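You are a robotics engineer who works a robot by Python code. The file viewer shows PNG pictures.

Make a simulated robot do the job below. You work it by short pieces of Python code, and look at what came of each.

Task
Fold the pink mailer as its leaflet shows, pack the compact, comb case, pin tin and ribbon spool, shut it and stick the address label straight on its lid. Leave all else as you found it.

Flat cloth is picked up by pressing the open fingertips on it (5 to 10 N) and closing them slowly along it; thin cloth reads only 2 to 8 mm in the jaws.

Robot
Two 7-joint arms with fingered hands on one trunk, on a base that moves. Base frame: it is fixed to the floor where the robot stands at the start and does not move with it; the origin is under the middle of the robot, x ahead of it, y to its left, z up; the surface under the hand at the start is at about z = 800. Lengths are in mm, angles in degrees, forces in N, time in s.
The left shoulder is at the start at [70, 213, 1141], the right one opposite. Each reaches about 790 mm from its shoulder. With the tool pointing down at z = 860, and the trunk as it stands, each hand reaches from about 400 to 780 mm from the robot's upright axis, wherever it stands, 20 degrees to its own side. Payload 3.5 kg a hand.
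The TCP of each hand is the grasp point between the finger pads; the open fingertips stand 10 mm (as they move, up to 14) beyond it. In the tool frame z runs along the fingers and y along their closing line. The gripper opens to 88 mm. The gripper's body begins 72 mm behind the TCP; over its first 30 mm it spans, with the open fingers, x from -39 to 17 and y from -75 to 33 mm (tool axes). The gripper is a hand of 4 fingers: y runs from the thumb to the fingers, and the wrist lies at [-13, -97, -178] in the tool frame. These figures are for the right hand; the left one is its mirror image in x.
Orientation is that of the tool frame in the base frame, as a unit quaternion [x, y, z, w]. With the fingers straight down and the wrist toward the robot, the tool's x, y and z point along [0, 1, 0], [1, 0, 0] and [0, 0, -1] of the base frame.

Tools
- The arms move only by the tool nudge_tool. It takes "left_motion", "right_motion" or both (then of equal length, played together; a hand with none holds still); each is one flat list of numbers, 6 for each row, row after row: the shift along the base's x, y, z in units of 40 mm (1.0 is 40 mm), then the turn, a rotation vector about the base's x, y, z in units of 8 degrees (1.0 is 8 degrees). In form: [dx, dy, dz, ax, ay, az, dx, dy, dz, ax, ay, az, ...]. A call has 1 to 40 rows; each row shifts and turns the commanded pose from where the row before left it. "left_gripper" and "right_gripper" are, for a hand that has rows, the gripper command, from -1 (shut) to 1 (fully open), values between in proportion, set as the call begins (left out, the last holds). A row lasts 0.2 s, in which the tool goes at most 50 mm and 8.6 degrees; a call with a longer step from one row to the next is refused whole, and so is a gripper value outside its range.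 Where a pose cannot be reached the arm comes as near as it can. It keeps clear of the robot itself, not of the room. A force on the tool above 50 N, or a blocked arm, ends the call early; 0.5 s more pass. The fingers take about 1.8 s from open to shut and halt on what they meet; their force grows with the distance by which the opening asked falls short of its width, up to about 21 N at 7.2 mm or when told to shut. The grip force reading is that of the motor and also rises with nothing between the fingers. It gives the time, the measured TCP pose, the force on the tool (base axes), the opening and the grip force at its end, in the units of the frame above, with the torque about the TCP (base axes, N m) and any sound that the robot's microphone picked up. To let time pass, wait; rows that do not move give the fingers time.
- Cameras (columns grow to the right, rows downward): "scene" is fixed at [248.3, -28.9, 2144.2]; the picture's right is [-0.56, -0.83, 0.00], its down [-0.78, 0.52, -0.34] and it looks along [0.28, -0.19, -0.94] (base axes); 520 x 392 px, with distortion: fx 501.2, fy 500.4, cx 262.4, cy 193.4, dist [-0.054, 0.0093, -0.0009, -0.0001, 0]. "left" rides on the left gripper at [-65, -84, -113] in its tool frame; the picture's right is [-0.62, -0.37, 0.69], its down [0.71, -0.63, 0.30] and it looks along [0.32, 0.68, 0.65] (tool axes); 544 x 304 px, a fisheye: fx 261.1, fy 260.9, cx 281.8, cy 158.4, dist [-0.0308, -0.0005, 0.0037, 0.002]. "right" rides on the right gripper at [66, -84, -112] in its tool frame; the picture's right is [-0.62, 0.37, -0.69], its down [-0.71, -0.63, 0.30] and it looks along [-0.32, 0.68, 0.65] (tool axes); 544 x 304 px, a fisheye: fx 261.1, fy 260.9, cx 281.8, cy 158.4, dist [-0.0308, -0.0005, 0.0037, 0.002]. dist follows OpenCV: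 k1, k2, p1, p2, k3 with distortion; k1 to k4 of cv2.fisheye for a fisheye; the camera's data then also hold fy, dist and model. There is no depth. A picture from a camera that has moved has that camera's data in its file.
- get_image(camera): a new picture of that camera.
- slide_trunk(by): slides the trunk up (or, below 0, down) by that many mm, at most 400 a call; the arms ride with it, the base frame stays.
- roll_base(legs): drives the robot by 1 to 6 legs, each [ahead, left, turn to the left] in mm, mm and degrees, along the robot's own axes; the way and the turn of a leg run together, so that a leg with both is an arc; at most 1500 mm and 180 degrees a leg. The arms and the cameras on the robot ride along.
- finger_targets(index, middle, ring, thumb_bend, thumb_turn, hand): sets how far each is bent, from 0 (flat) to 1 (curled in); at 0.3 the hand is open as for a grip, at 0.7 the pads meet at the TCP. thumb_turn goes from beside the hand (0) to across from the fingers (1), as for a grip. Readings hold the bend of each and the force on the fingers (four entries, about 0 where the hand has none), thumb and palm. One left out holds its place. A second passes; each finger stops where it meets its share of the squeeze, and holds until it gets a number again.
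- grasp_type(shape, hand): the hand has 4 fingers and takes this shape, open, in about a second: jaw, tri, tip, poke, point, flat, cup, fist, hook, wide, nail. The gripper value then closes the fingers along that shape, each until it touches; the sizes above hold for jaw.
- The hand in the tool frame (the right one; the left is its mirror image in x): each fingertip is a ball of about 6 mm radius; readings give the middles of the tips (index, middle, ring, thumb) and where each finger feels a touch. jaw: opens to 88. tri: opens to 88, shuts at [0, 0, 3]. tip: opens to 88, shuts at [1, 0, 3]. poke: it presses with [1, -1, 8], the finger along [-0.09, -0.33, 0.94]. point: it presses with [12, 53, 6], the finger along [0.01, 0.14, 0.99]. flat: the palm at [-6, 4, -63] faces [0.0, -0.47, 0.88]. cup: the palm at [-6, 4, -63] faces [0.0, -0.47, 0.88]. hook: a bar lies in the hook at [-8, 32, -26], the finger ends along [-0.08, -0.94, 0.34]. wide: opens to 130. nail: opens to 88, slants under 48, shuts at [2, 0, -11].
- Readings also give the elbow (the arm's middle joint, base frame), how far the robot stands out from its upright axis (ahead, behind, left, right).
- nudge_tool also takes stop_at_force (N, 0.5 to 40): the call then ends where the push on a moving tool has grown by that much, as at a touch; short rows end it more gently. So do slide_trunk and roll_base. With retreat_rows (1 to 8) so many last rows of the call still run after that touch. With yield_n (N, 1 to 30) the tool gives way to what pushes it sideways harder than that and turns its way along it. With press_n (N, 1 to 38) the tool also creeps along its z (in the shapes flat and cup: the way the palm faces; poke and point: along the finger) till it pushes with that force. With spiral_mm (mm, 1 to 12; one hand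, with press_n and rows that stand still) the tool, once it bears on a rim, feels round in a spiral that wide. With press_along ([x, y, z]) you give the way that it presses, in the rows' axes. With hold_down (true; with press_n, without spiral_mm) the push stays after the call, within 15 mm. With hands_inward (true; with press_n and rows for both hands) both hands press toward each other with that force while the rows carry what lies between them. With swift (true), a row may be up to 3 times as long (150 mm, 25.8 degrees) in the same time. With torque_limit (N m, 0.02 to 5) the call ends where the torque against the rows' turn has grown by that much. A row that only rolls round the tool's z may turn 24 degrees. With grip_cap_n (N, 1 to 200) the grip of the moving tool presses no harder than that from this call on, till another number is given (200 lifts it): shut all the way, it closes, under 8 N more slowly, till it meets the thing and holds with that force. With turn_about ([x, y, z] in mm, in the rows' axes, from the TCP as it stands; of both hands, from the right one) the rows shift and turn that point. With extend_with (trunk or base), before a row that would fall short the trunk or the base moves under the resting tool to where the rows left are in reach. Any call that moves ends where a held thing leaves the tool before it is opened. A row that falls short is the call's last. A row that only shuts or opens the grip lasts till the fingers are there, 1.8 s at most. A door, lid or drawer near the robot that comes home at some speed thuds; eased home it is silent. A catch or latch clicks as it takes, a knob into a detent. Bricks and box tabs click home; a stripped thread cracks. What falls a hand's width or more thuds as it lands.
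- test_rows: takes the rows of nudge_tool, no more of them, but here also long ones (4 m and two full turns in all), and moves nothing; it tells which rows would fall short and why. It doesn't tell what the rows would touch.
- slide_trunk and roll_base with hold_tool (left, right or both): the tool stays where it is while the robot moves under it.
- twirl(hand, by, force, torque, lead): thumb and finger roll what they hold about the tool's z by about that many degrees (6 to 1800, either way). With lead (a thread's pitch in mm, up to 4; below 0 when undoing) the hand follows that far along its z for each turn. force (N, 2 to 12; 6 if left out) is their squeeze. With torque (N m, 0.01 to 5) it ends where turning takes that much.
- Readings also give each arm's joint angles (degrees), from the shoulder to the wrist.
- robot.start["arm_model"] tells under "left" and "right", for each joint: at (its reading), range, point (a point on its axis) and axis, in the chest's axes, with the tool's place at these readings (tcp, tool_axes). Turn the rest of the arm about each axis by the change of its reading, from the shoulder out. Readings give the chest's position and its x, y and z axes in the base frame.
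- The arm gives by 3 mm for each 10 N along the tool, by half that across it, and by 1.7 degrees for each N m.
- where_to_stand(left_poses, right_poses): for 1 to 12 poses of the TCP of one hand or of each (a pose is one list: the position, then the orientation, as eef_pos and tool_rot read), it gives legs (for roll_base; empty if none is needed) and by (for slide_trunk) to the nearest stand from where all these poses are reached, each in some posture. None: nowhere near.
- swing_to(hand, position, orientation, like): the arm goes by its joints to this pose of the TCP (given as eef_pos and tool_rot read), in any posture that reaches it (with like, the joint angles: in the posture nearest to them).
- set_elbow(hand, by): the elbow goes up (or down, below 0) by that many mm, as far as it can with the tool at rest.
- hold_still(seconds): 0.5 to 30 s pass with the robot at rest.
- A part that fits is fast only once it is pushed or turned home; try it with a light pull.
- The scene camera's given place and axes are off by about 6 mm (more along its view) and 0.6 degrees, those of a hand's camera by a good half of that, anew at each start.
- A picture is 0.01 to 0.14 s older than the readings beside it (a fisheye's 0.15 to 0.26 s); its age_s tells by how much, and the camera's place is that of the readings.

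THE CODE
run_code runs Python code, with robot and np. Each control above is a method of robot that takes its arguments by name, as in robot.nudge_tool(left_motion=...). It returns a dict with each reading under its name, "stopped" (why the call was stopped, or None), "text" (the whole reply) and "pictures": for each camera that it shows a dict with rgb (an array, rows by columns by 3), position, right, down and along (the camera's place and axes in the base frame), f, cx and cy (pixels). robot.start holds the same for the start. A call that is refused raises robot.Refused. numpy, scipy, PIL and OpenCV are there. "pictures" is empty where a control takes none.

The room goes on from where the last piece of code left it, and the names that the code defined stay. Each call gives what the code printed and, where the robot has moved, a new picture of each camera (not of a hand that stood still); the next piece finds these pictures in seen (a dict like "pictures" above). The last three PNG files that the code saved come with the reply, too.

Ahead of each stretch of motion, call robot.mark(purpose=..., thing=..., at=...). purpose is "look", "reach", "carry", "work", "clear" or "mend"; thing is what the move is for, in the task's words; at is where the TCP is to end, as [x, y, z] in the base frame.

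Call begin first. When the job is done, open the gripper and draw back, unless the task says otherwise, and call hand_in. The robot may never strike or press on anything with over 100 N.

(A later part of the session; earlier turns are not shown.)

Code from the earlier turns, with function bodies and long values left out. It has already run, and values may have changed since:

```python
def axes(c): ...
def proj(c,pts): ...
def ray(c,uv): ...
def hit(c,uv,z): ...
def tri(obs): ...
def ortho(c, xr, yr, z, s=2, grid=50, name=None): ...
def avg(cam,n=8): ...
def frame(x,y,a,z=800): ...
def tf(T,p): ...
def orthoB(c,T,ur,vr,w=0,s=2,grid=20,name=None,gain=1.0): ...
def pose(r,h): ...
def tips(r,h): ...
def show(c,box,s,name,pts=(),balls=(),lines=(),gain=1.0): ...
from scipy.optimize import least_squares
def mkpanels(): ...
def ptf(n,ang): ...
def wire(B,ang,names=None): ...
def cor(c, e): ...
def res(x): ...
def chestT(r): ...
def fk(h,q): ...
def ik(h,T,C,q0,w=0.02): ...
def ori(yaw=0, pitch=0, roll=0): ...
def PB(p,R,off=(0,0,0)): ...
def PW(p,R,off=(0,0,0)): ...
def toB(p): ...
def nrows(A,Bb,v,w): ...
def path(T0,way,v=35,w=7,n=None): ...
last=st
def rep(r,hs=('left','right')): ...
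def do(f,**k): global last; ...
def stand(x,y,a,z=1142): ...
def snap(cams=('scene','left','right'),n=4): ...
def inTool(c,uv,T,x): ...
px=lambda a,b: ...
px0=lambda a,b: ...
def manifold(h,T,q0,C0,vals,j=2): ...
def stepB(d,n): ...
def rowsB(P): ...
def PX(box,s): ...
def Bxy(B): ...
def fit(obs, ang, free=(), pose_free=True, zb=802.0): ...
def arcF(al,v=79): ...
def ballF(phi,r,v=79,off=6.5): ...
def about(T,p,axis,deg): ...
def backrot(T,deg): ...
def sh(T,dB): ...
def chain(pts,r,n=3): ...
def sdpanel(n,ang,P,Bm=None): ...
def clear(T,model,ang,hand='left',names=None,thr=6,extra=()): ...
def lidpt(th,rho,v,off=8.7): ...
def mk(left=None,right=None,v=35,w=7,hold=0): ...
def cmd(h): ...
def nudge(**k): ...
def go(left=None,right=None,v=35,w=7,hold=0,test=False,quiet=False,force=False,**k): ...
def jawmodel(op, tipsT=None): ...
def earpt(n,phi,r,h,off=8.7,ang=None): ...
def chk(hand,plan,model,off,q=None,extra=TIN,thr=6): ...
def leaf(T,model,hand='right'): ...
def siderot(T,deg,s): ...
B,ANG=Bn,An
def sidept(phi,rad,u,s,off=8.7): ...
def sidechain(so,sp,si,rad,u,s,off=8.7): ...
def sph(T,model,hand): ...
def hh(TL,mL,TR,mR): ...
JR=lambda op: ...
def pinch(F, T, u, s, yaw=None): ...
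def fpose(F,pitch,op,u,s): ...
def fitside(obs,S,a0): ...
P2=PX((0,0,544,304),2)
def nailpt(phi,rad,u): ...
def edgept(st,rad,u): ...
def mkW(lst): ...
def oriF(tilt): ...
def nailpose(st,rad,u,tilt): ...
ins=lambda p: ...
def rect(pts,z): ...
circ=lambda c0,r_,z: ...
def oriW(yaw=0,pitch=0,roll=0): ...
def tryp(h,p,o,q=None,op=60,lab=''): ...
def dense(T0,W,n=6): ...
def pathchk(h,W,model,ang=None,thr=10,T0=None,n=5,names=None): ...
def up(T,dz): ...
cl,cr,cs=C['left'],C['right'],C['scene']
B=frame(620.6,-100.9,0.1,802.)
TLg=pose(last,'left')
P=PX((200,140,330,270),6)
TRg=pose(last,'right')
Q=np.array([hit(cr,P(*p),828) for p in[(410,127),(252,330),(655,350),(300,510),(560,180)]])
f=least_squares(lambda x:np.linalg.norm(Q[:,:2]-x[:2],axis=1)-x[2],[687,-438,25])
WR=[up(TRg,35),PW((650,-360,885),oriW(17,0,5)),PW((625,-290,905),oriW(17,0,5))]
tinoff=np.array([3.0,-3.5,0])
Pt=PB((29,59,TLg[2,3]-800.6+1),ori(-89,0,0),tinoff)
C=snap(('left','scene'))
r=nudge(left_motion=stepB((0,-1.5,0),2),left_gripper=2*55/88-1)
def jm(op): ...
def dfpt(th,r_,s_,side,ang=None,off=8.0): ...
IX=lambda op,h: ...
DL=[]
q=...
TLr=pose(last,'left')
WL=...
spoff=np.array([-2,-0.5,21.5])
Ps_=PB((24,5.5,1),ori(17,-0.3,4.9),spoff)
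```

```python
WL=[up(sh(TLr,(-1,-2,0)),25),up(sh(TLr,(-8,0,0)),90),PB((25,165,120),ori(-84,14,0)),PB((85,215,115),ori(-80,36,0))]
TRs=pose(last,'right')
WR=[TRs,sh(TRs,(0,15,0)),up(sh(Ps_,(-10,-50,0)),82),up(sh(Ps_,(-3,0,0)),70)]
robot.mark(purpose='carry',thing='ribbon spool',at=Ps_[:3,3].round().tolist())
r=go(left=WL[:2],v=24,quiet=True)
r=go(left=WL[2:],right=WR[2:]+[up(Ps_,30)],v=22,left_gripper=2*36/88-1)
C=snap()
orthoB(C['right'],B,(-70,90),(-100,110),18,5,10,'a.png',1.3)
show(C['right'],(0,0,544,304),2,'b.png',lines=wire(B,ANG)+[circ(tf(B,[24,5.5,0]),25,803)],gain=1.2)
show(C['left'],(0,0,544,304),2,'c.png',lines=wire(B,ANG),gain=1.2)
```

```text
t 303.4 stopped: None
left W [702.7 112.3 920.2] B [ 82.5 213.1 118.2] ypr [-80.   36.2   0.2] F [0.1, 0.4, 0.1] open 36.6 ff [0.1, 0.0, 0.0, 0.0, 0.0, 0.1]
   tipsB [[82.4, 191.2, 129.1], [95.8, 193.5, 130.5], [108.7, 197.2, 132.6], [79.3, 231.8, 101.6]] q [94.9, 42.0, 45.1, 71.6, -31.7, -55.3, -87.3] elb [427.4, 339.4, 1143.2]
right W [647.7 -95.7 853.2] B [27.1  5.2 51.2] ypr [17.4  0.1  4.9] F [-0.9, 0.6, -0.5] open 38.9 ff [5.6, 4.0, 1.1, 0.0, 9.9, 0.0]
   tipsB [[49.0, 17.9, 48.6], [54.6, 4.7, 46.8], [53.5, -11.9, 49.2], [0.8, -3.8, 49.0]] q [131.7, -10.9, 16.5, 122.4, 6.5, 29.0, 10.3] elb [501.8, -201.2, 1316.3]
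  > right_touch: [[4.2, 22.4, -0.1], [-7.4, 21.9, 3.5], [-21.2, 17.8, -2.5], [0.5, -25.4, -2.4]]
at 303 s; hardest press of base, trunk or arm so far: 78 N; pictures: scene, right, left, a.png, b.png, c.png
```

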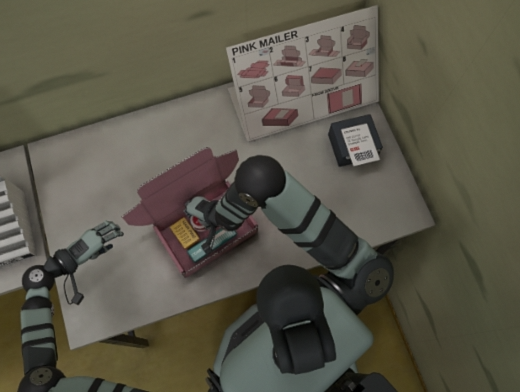

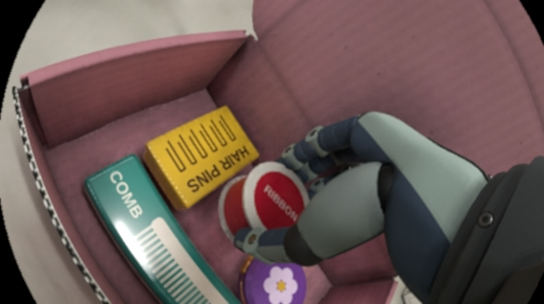

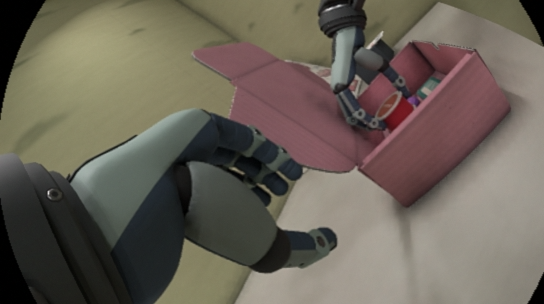

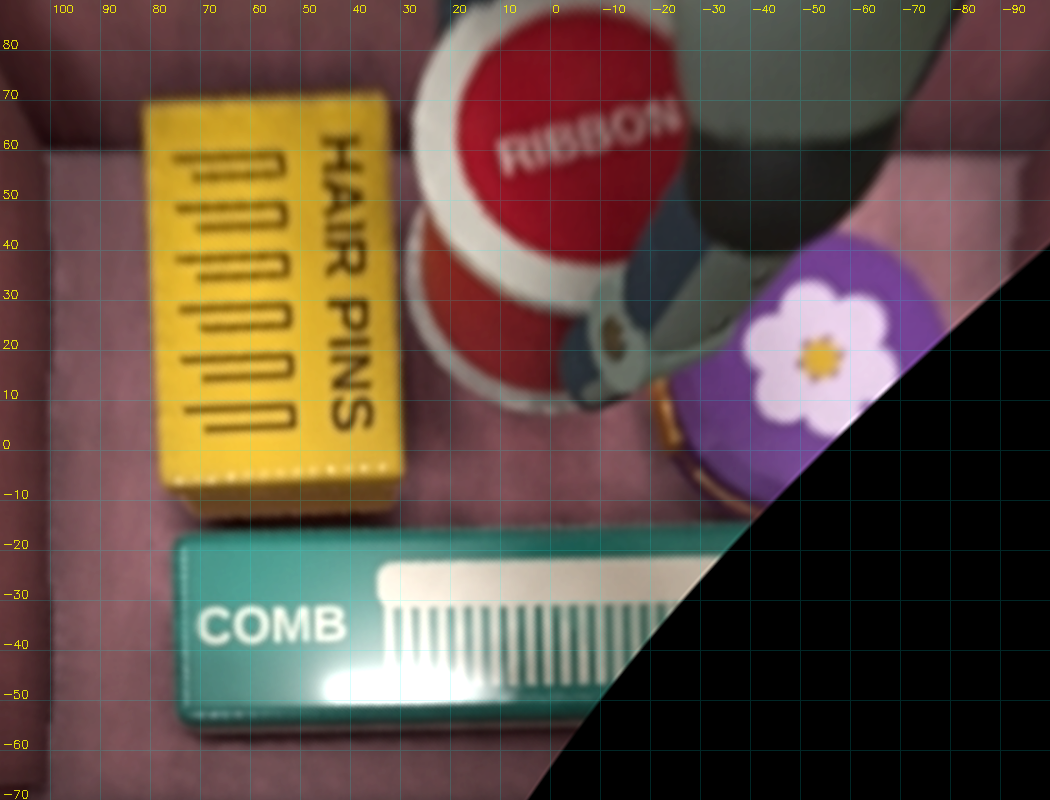

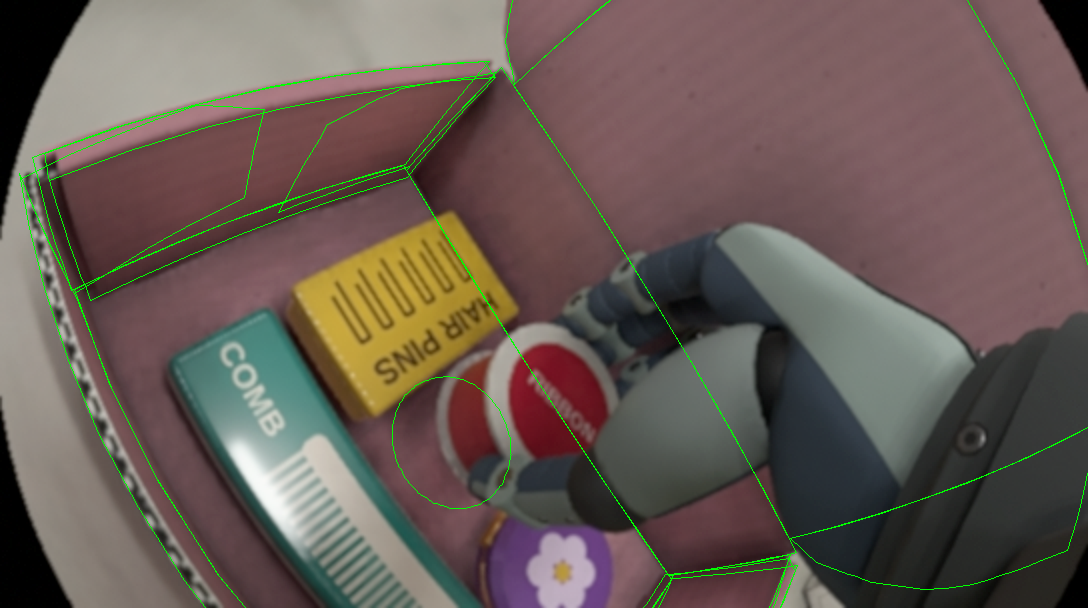

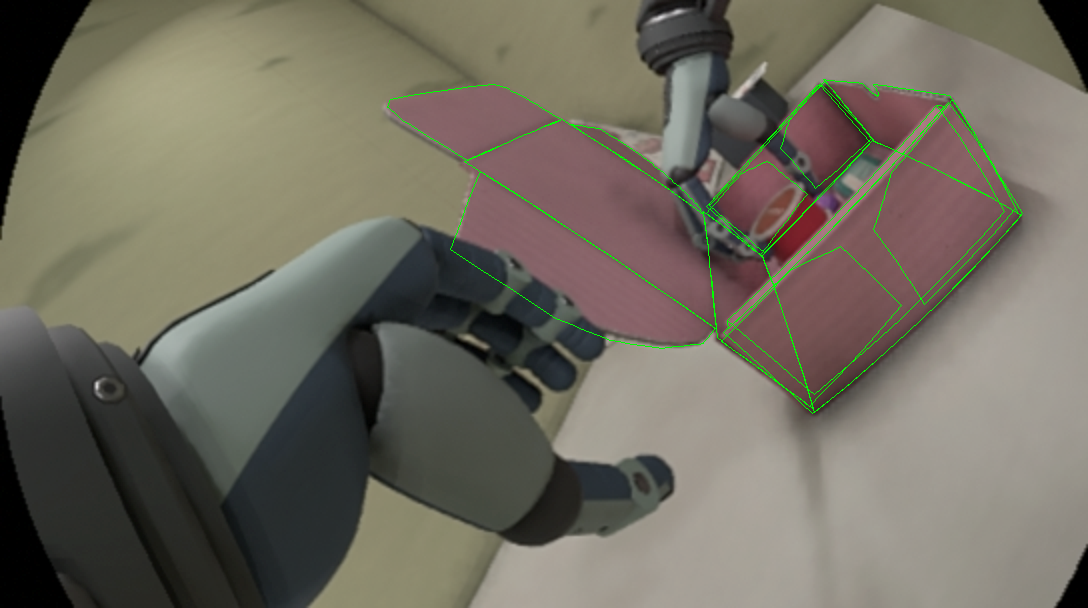

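```python
r=nudge(right_motion=rowsB([(0,0,0),(-1,-2,-6),(-1,-2,-14),(-1,-2,-22),(-1,-2,-28),(-1,-2,-33)]),stop_at_force=2.5);rep(r,('right',))
C=snap(('right',))
show(C['right'],(0,0,544,304),2,'b.png',gain=1.2)
```

```text
t 305.5 stopped: stopped in row 5 (right hand): the force on the tool changed by as much as was asked; the commanded pose now lies on the row's line, as far along as the tool got
right W [644.8 -96.8 825.3] B [24.2  4.1 23.3] ypr [17.4  0.1  4.9] F [0.7, 0.2, 0.3] open 38.9 ff [5.8, 3.9, 0.9, 0.0, 9.9, 0.0]
   tipsB [[46.1, 16.8, 20.7], [51.7, 3.6, 18.9], [50.6, -13.0, 21.3], [-2.1, -4.9, 21.1]] q [125.3, -8.9, 17.8, 120.5, 9.7, 32.9, 8.6] elb [522.9, -206.7, 1288.5]
  > right_touch: [[4.6, 23.0, 0.7], [-8.1, 22.3, 2.1], [-18.9, 17.2, -1.7], [-0.3, -25.1, -1.8]]
at 306 s; hardest press of base, trunk or arm so far: 78 N; pictures: scene, right, b.png
```

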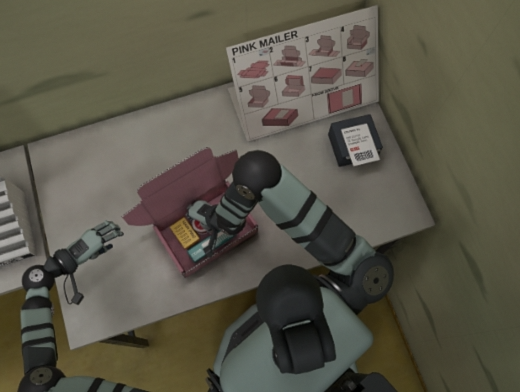

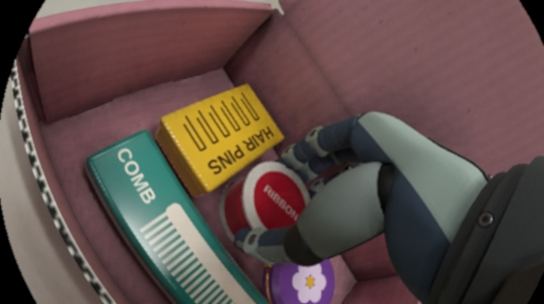

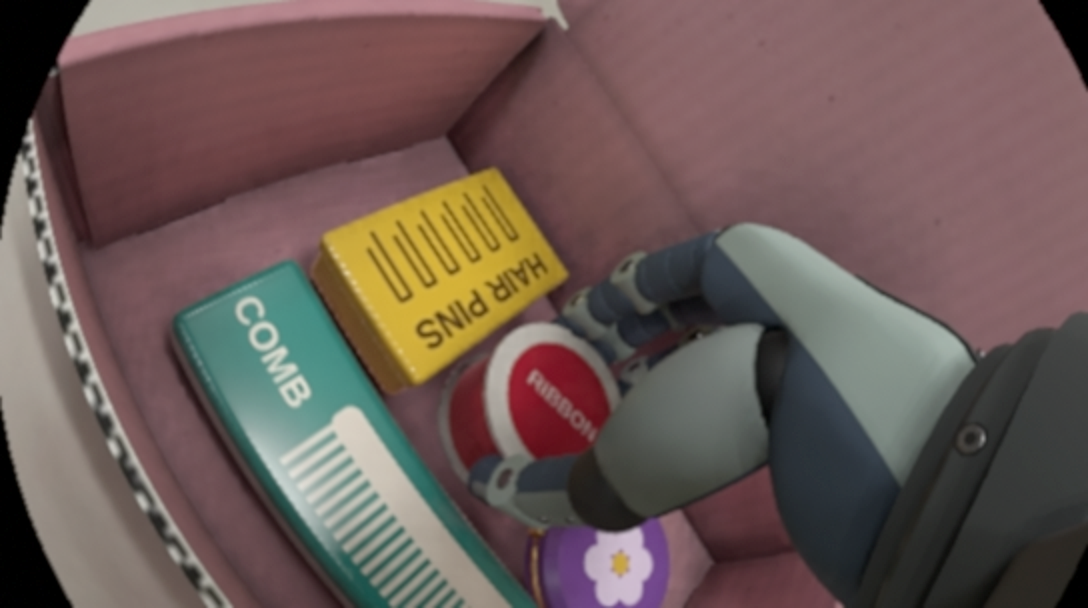

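```python
robot.mark(purpose='clear',thing='ribbon spool',at=up(pose(last,'right'),25)[:3,3].round().tolist())
r=nudge(right_motion=[0]*6,right_gripper=2*57/88-1)
T0=pose(last,'right');Th=PB((-6,-2,45),ori(20,0,0))
robot.mark(purpose='work',thing='pink mailer (hold it down)',at=up(Th,-5)[:3,3].round().tolist())
r=go(right=[up(T0,26),up(sh(T0,(-12,-2,0)),29),Th],v=12,quiet=True)
r=nudge(right_motion=[0,0,-0.08,0,0,0]*1+[0]*12,press_n=20,hold_down=True);rep(r,('right',))
q=np.array(last['left_joint angles']);DL=[]
for th,ld,r_,yaw,pi in[(-26,0,52,-80,40),(-5,3,47,-80,40),(20,9,45,-78,38),(45,8,45,-75,35),(70,4,45,-72,33),(95,0,45,-66,33),(118,-4,46,-56,33),(136,-6,47,-42,33)]:
    A={**ANG,'lid':ld,'dfL':th};p=dfpt(th,r_,60,1,A);T=PB(p,ori(yaw,pi,0),IX(36,'left'));q,e,pp=ik('left',T,chestT(last),q);DL.append(T)
    print(th,p.round(),q.round(),round(e,1),clear(T,jm(36),A,'left',thr=6),hh(T,jm(36),pose(last,'right'),jm(57)),clear(pose(last,'right'),jm(57),A,'right',names=['lid','dfL'],thr=25)[:2])
pathchk('left',[sh(DL[0],(4,30,0)),DL[0]],jm(36),thr=8,n=4)
go(left=[sh(DL[0],(4,30,0))]+DL,test=True)
```

```text
t 309.4 stopped: None
right W [ 616.5 -101.1  838.3] B [-4.1 -0.2 36.3] ypr [19.7  1.3  0.1] F [-2.4, -1.9, 18.6] open 57.1 ff [10.3, 8.3, 0.0, 0.1, 0.0, 0.0]
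   tipsB [[25.2, 15.7, 33.5], [30.8, 2.5, 34.2], [36.6, -9.7, 36.7], [-37.7, -11.9, 32.7]] q [129.0, -12.6, 22.2, 127.2, 18.2, 36.3, 14.1] elb [507.6, -188.9, 1303.9]
  > left_mean force: [-0.03, -0.06, -0.09]
  > right_mean force: [-1.85, -0.92, 16.07]
  > right_touch: [[7.1, 35.9, 8.6], [-7.3, 33.7, 9.3], -, -]
-26 [117. 146. 125.] [ 84.  32.  57.  58. -32. -58. -84.] 0.0 ['index/dfL:-7o', 'middle/dfL:6o'] 154.3 []
-5 [ 96. 150. 128.] [ 88.  36.  53.  66. -32. -54. -86.] 0.0 ['index/dfL:-4o'] 146.1 []
20 [ 70. 149. 128.] [ 95.  41.  46.  80. -29. -46. -90.] 0.0 ['index/dfL:0o'] 134.2 []
45 [ 52. 142. 127.] [101.  44.  41.  90. -24. -37. -94.] 0.0 ['index/dfL:0o'] 122.0 []
70 [ 42. 128. 129.] [105.  44.  39.  98. -21. -29. -95.] 0.0 ['index/dfL:0o'] 106.7 []
95 [ 40. 109. 132.] [106.  45.  39. 105. -20. -17. -95.] 0.0 ['index/dfL:0o', 'middle/dfL:5o'] 89.6 []
118 [ 45.  90. 135.] [106.  44.  41. 113. -19.   0. -93.] 0.0 ['index/dfL:0o', 'middle/dfL:2o', 'ring/dfL:5o'] 75.5 []
136 [ 53.  76. 135.] [104.  41.  43. 121. -19.  24. -91.] 0.0 ['index/dfL:0o', 'middle/dfL:1o', 'ring/dfL:3o'] 67.3 []
left 0.75 [742.  96. 914.] [ 82.  33.  61.  51. -32. -64. -84.] 0.0 elb [ 455.  304. 1093.] []
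left 1.75 [738.  66. 914.] [ 84.  32.  57.  58. -31. -58. -84.] 0.0 elb [ 459.  301. 1103.] ['index/dfL:6o']
9 every row is in reach
at 309 s; hardest press of base, trunk or arm so far: 78 N; pictures: scene, right
```

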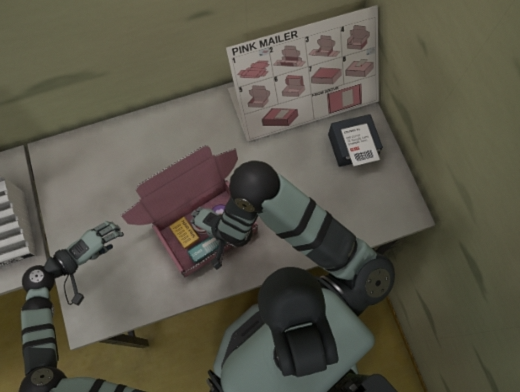

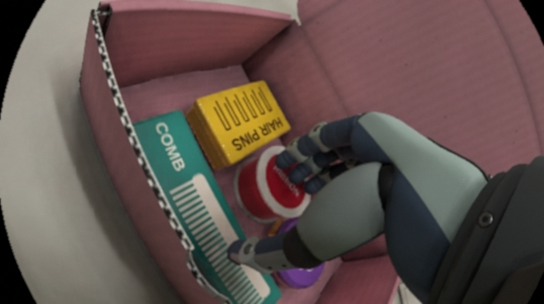

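```python
robot.mark(purpose='work',thing='left dust flap of the pink mailer',at=DL[5][:3,3].round().tolist())
r=go(left=[sh(DL[0],(6,30,0)),sh(DL[0],(3,0,0))]+DL[1:6],v=16)
C=snap()
A={**ANG,'dfL':95}
show(C['left'],(0,0,544,304),2,'b.png',lines=wire(B,A),gain=1.2)
show(C['scene'],(110,130,290,300),5,'c.png',lines=wire(B,A))
```

```text
t 312.4 stopped: None
left W [655.5  32.8 923.1] B [ 35.1 133.6 121.1] ypr [-65.9  32.7  -0.1] F [1.0, 2.6, -0.7] open 35.5 ff [2.7, 0.0, 0.2, 0.0, 0.0, 0.0]
   tipsB [[38.5, 111.8, 129.9], [53.1, 117.2, 132.1], [64.8, 123.8, 134.1], [27.0, 152.0, 105.6]] q [108.6, 44.3, 36.0, 106.2, -21.7, -16.9, -93.9] elb [414.5, 346.8, 1197.1]
  > left_touch: [[-9.2, 28.7, 5.2], -, -, -]
  > right_touch: [[7.9, 37.2, 9.6], [-6.9, 33.8, 9.6], -, -]
at 312 s; hardest press of base, trunk or arm so far: 78 N; pictures: scene, left, b.png, c.png
```

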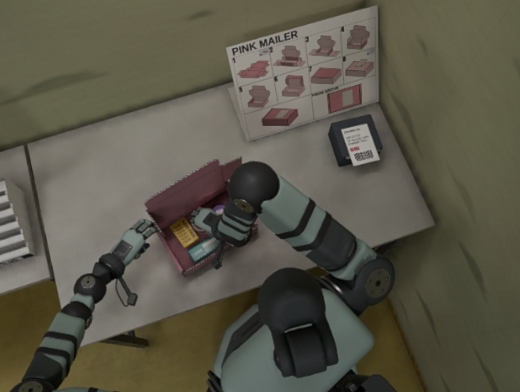

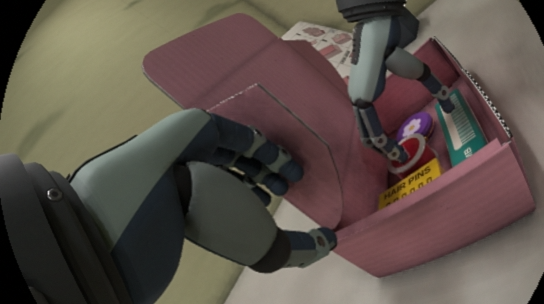

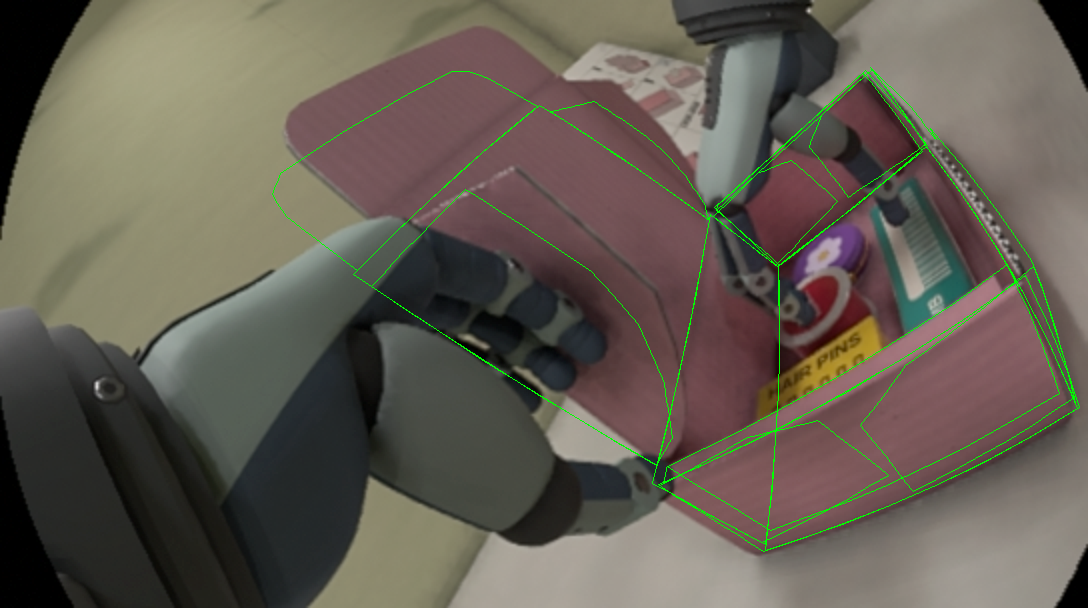

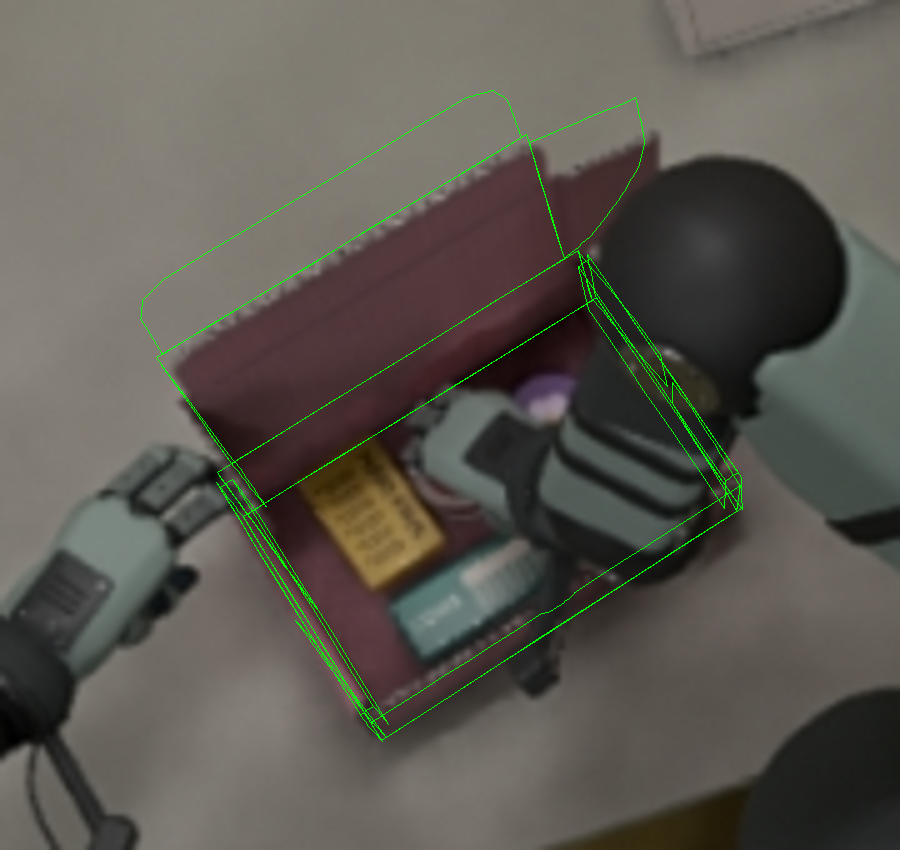

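```python
cl,cs=C['left'],C['scene'];Ps=PX((110,130,290,300),5)
obs=[(cl,P2(516,167),'dfL',(262,166)),(cl,P2(657,292),'dfL',(192,159)),(cl,P2(758,554),'base',(76,118.5)),(cl,P2(1075,412),'base',(-76,118.5)),(cl,P2(863,72),'front',(-144.5,-114)),(cl,P2(778,264),'base',(75,-108)),
(cs,Ps(657,133),'dfR',(262,-166)),(cs,Ps(183,403),'lid',(289,105)),(cs,Ps(555,178),'lid',(289,-105))]
B,a=fit(obs,{**ANG,'dfL':95,'lid':12},free=('dfL','lid','back','front'))
show(cl,(0,0,544,304),2,'b.png',lines=wire(B,a),gain=1.2)
tip=tips(last,'left')[0];print(tf(np.linalg.inv(B@ptf('dfL',a)),tip)-[141.8,103.7,0])
```

```text
pose [ 620.7 -100.5   -0.7] {'dfL': 140.2, 'lid': 6.8, 'back': 85.4, 'front': 92.4} res [ 3.8 -2.6 -3.8 -0.9  0.9 -0.5  1.4  2.1  0.4  0.4  0.7  3.1  0.  -1.5
 -1.3 -3.1 -0.8 -2.2]
[ 63.02459131  19.64405826 -35.29113454]
at 312 s; hardest press of base, trunk or arm so far: 78 N; pictures: b.png
```

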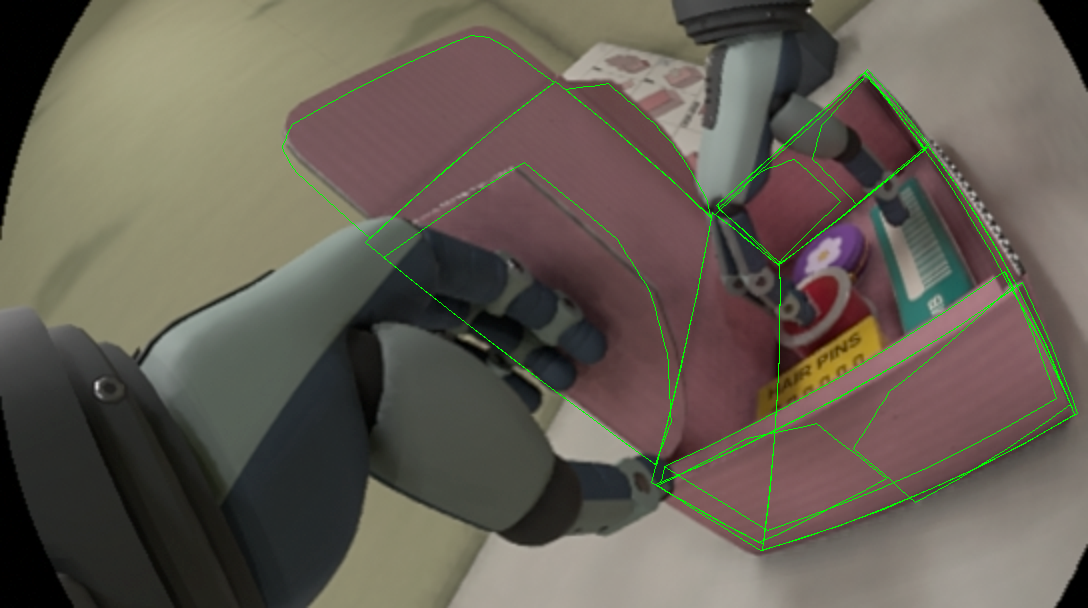

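```python
ANG.update(back=85,front=88)
q=np.array(last['left_joint angles']);DL=[]
for th,ld,r_,yaw,pi in[(105,6,39,-60,33),(122,2,42,-50,33),(137,-1,44,-40,33)]:
    A={**ANG,'lid':ld,'dfL':th};p=dfpt(th,r_,62,1,A);T=PB(p,ori(yaw,pi,0),IX(36,'left'));q,e,pp=ik('left',T,chestT(last),q);DL.append(T)
    print(th,p.round(),q.round(),round(e,1),clear(T,jm(36),A,'left',thr=6),hh(T,jm(36),pose(last,'right'),jm(57)))
robot.mark(purpose='work',thing='left dust flap of the pink mailer',at=DL[-1][:3,3].round().tolist())
r=go(left=DL,v=12,w=6,hold=3)
C=snap(('left','scene','right'),3)
A={**ANG,'dfL':137,'lid':-1}
show(C['left'],(0,0,544,304),2,'b.png',lines=wire(B,A),gain=1.2)
show(C['scene'],(110,130,290,300),5,'c.png',lines=wire(B,A))
show(C['right'],(0,0,544,304),2,'a.png',lines=wire(B,A),gain=1.2)
```

```text
105 [ 39. 103. 130.] [108.  44.  37. 110. -22.  -8. -94.] 0.0 ['index/dfL:0o', 'middle/dfL:4o'] 82.9
122 [ 43.  89. 132.] [107.  43.  38. 117. -21.   9. -92.] 0.0 ['index/dfL:0o', 'middle/dfL:2o', 'ring/dfL:6o'] 73.2
137 [ 50.  78. 134.] [105.  40.  41. 122. -22.  26. -90.] 0.0 ['index/dfL:0o', 'middle/dfL:1o', 'ring/dfL:4o'] 66.9
t 314.2 stopped: None
left W [656.9  -2.8 926.1] B [ 34.9  98.1 124.1] ypr [-40.2  32.7   0.1] F [-1.8, 2.1, -0.4] open 37.3 ff [0.1, 2.3, 0.0, 0.0, 0.0, 0.0]
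   tipsB [[47.8, 80.1, 134.5], [56.6, 91.3, 133.8], [65.9, 102.2, 137.2], [19.7, 111.1, 108.6]] q [106.3, 41.2, 39.7, 122.9, -22.0, 25.9, -90.7] elb [429.6, 334.3, 1188.8]
  > left_mean force: [-0.58, 2.87, 0.2]
  > left_touch: [-, [8.7, 40.0, -2.1], -, -]
  > right_mean force: [-5.72, -1.58, 20.43]
  > right_touch: [-, [-6.7, 34.3, 9.9], -, -]
at 314 s; hardest press of base, trunk or arm so far: 78 N; pictures: scene, left, b.png, c.png, a.png
```

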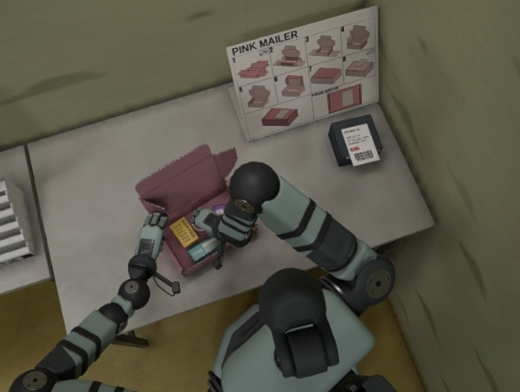

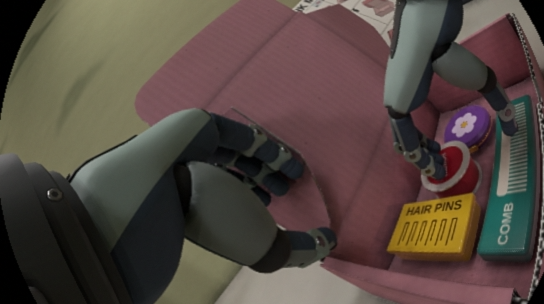

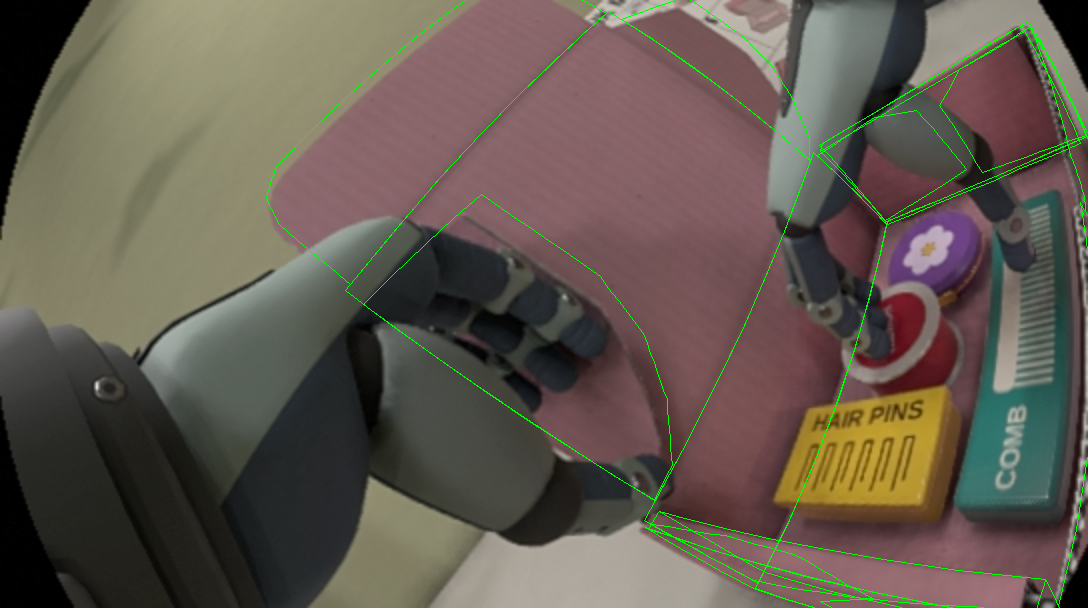

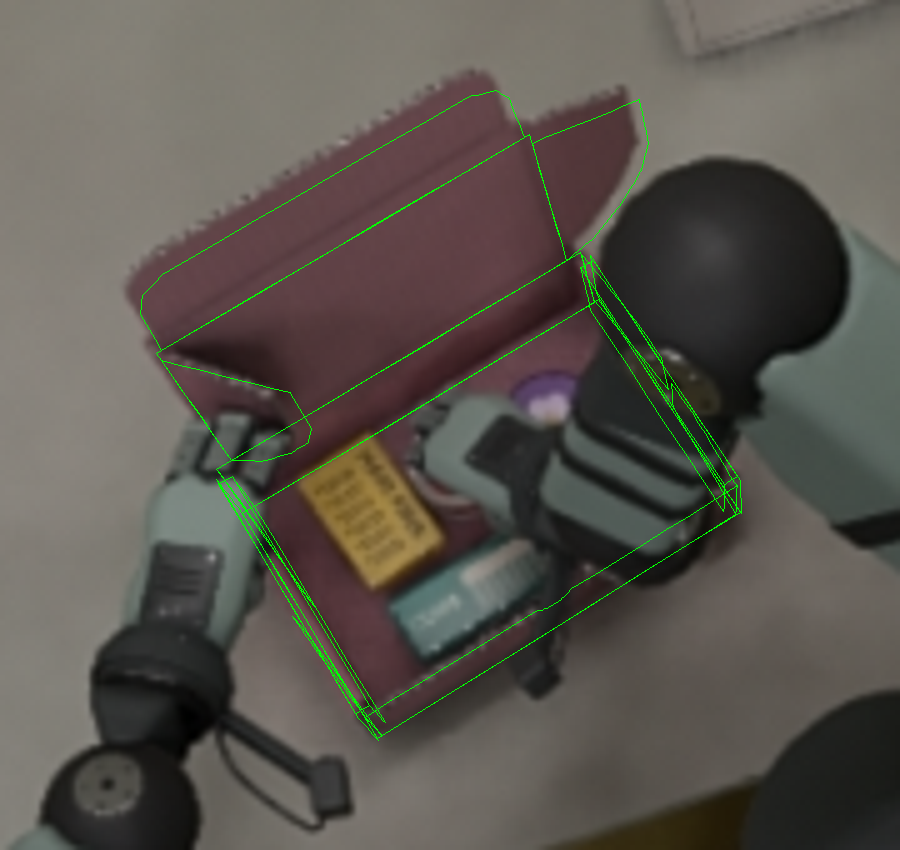

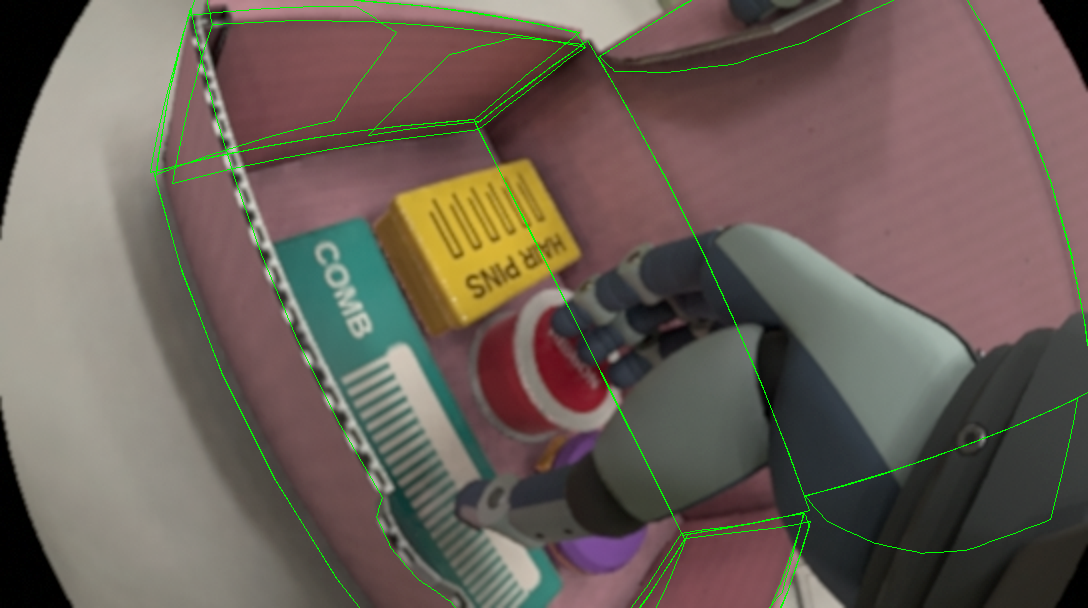

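```python
T0=cmd('left')
Tb=PB((20,135,128),ori(-52,26,0),IX(36,'left'))
r=go(left=[sh(T0,(4,-5,0))],v=4,hold=1,quiet=True)
robot.mark(purpose='clear',thing='left dust flap of the pink mailer',at=Tb[:3,3].round().tolist())
r=go(left=[PB((36,104,132),ori(-46,31,0),IX(36,'left')),Tb],v=16)
C=snap(('left','scene','right'),4)
A={**ANG,'dfL':90,'lid':0}
show(C['left'],(0,0,544,304),2,'b.png',lines=wire(B,A),gain=1.2)
show(C['scene'],(120,170,220,270),9,'c.png',lines=wire(B,A,['lid','dfL','siL']),gain=1.3)
show(C['right'],(250,0,450,80),5,'a.png',lines=wire(B,A,['lid','dfL','siL']),gain=1.2)
```

```text
t 317.5 stopped: None
left W [635.7  55.1 920.1] B [ 13.  155.8 118.1] ypr [-52.   25.8   0.1] F [0.1, 0.0, 0.2] open 36.9 ff [0.0, 0.1, 0.0, 0.0, 0.0, 0.0]
   tipsB [[22.9, 135.4, 125.1], [34.6, 142.6, 125.8], [45.0, 152.3, 128.5], [-0.3, 173.0, 105.2]] q [116.9, 49.0, 31.5, 119.4, -13.5, 1.0, -91.3] elb [386.1, 362.0, 1217.8]
  > right_touch: [-, [-6.9, 34.9, 9.7], -, -]
at 318 s; hardest press of base, trunk or arm so far: 78 N; pictures: scene, left, b.png, c.png, a.png
```

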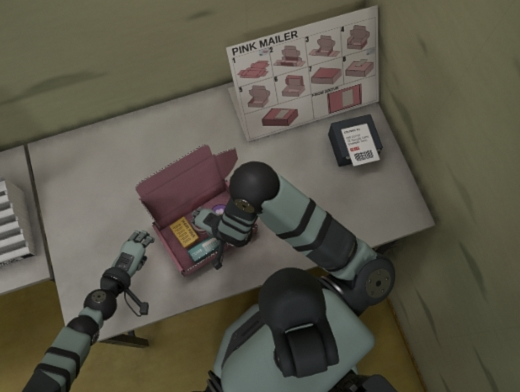

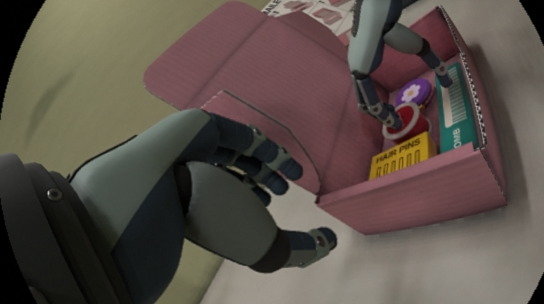

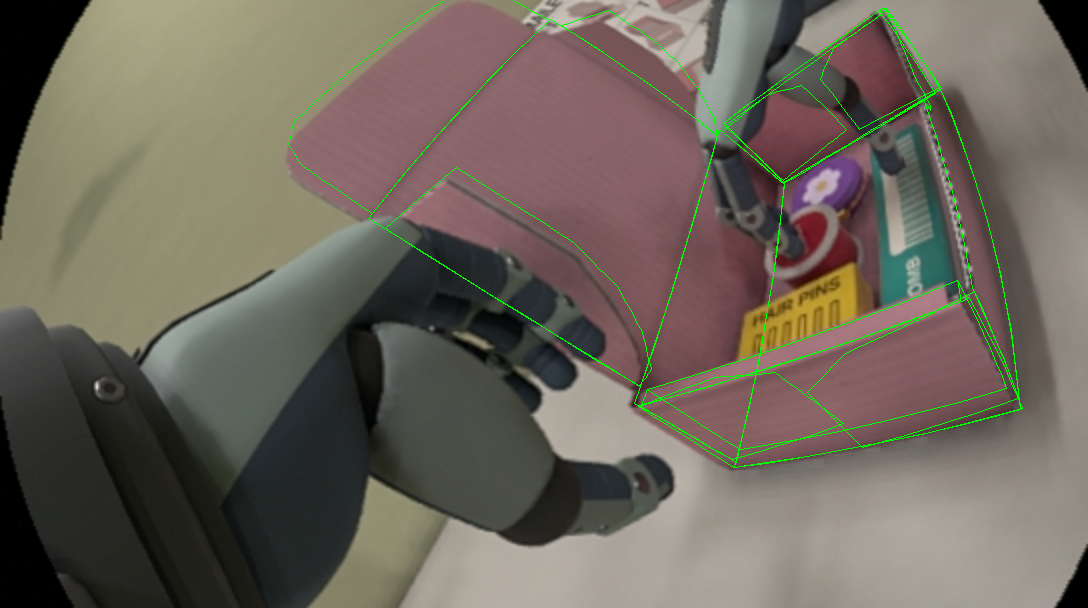

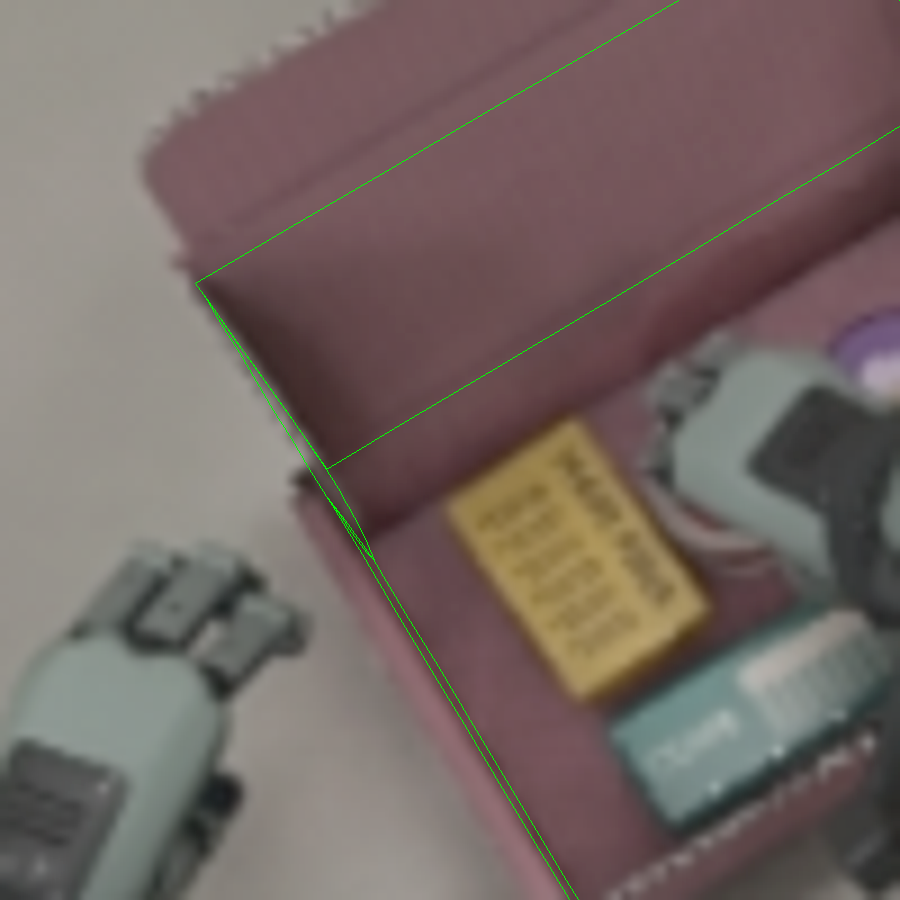

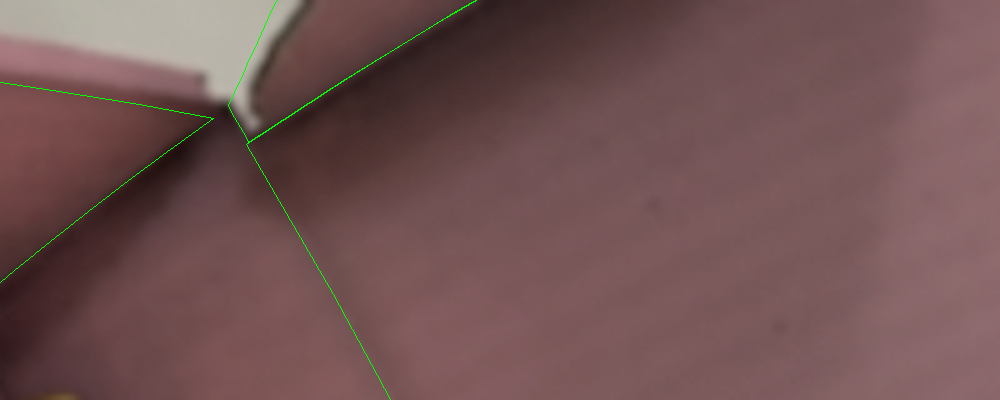

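```python
ANG.update(dfL=91,lid=-1)
def ikb(h,T,dz=0,dx=0,seeds=None):
    CH=chestT(last).copy();CH[2,3]+=dz;CH[:3,3]+=dx*CH[:3,0];best=None
    for q0 in seeds or [last[h+'_joint angles'],[140,20,-20,120,-30,10,-40] if h=='right' else [130,20,25,110,0,0,-50]]:
        q,e,pp=ik(h,T,CH,np.array(q0,float))
        sc=e+0.02*max(0,-8-q[1])
        if best is None or sc<best[0]: best=(sc,q.round().astype(int).tolist(),round(e,1),pp[3].round().astype(int).tolist())
    return best[1:]
def tkpt(A,r_,v,off): return tf(ptf('tuck',A),[285.5+r_,v,-0.35-off])
def lidp(A,s_,v,off): return tf(ptf('lid',A),[141.8+s_,v,-0.35-off])
def Aof(phi,tau,back=85): return {**ANG,'back':back,'lid':180-back-phi,'tuck':tau,'dfR':91}
tests={}
for nm,A,pi in[('tuck0',Aof(96,0),-6),('tuck50',Aof(100,50),40),('tuck100',Aof(106,100),80)]:
    tests[nm]=PB(tkpt(A,45,-55,0),ori(0,pi,0),(0,0,3))
A=Aof(97,63);tests['lid97']=PB(lidp(A,128,-40,8),ori(15,-5,0),(-2,50,2))
A=Aof(60,63);tests['lid60']=PB(lidp(A,128,-40,8),ori(15,5,0),(-2,50,2))
A=Aof(23,97);tests['lid23']=PB(tkpt(A,42,-40,8),ori(15,21,0),(0,-36,1.5))
A=Aof(0,90);tests['lid0']=PB(lidp(A,115,-40,8),ori(15,0,0),(-2,36,2))
for nm,T in tests.items():
    print(nm,T[:3,3].round())
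    for dz,dx in[(0,0),(120,0),(0,-100),(100,-80)]: print('    ',dz,dx,ikb('right',T,dz,dx))
Tsp=PB((0,113,80),ori(-90,22,0),(9,28,2.5))
for dz,dx in[(0,0),(120,0),(0,-100),(100,-80)]: print('spine',dz,dx,ikb('left',Tsp,dz,dx))
```

```text
tuck0 [ 721. -157. 1061.]
     0 0 ([156, 1, 20, 106, 22, -21, 10], np.float64(0.0), [421, -270, 1406])
     120 0 ([140, -1, 17, 109, 20, -2, 14], np.float64(0.0), [482, -250, 1477])
     0 -100 ([139, -3, 15, 77, 20, -32, 4], np.float64(0.0), [385, -254, 1354])
     100 -80 ([133, -2, 16, 87, 20, -15, 8], np.float64(0.0), [429, -253, 1427])
tuck50 [ 695. -156. 1050.]
     0 0 ([150, -20, 30, 138, 66, 42, 69], np.float64(0.0), [419, -157, 1370])
     120 0 ([110, 18, 23, 130, -42, 99, -69], np.float64(0.0), [561, -336, 1341])
     0 -100 ([143, -13, 19, 115, 43, 41, 38], np.float64(0.0), [359, -204, 1359])
     100 -80 ([123, -19, 18, 113, 62, 51, 58], np.float64(0.0), [428, -168, 1376])
tuck100 [ 692. -156. 1015.]
     0 0 ([121, 9, 21, 127, 0, 112, -25], np.float64(69.9), [544, -294, 1277])
     120 0 ([97, 2, 17, 104, 0, 112, -19], np.float64(90.2), [571, -254, 1277])
     0 -100 ([110, 5, 21, 105, 0, 112, -24], np.float64(6.6), [464, -283, 1224])
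     100 -80 ([94, 1, 17, 92, 0, 112, -19], np.float64(30.5), [491, -259, 1242])
lid97 [ 676. -152. 1003.]
     0 0 ([155, 4, 18, 120, 13, -4, 0], np.float64(0.0), [427, -282, 1404])
     120 0 ([135, -1, 15, 118, 11, 15, 1], np.float64(0.0), [501, -251, 1457])
     0 -100 ([141, 1, 15, 94, 11, -15, -4], np.float64(0.0), [381, -275, 1362])
     100 -80 ([131, -1, 13, 99, 9, 0, -3], np.float64(0.0), [436, -261, 1420])
lid60 [ 595. -151.  984.]
     0 0 ([120, 33, 77, 141, 81, 21, 12], np.float64(11.0), [524, -398, 1275])
     120 0 ([133, -11, 19, 138, 21, 46, 22], np.float64(0.0), [495, -196, 1444])
     0 -100 ([151, 1, 18, 123, 13, 13, 3], np.float64(0.0), [344, -279, 1392])
     100 -80 ([134, -4, 16, 124, 13, 31, 7], np.float64(0.0), [422, -244, 1433])
lid23 [ 579. -131.  903.]
     0 0 ([121, -20, 37, 141, 81, 53, 75], np.float64(26.0), [504, -144, 1267])
     120 0 ([96, 3, 13, 129, -32, 90, -48], np.float64(0.0), [572, -263, 1271])
     0 -100 ([132, -13, 20, 129, 29, 52, 27], np.float64(0.0), [395, -201, 1320])
     100 -80 ([106, -5, 26, 119, 47, 67, 27], np.float64(0.0), [478, -226, 1305])
lid0 [ 550. -147.  882.]
     0 0 ([106, 21, 66, 141, 81, 37, 25], np.float64(17.0), [562, -337, 1216])
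     120 0 ([110, -18, 19, 130, 34, 54, 35], np.float64(0.0), [531, -156, 1335])
     0 -100 ([136, -5, 19, 126, 15, 26, 9], np.float64(0.0), [394, -241, 1340])
     100 -80 ([116, -10, 15, 120, 16, 40, 12], np.float64(0.0), [459, -209, 1352])
spine 0 0 ([110, 28, 21, 94, -31, -38, -96], np.float64(0.0), [459, 292, 1214])
spine 120 0 ([88, 23, 22, 76, -37, -37, -99], np.float64(0.0), [479, 269, 1233])
spine 0 -100 ([95, 23, 37, 60, -29, -57, -87], np.float64(0.0), [385, 252, 1146])
spine 100 -80 ([80, 22, 45, 53, -19, -57, -103], np.float64(0.0), [400, 246, 1178])
at 318 s; hardest press of base, trunk or arm so far: 78 N; pictures: none, as the robot has not moved
```

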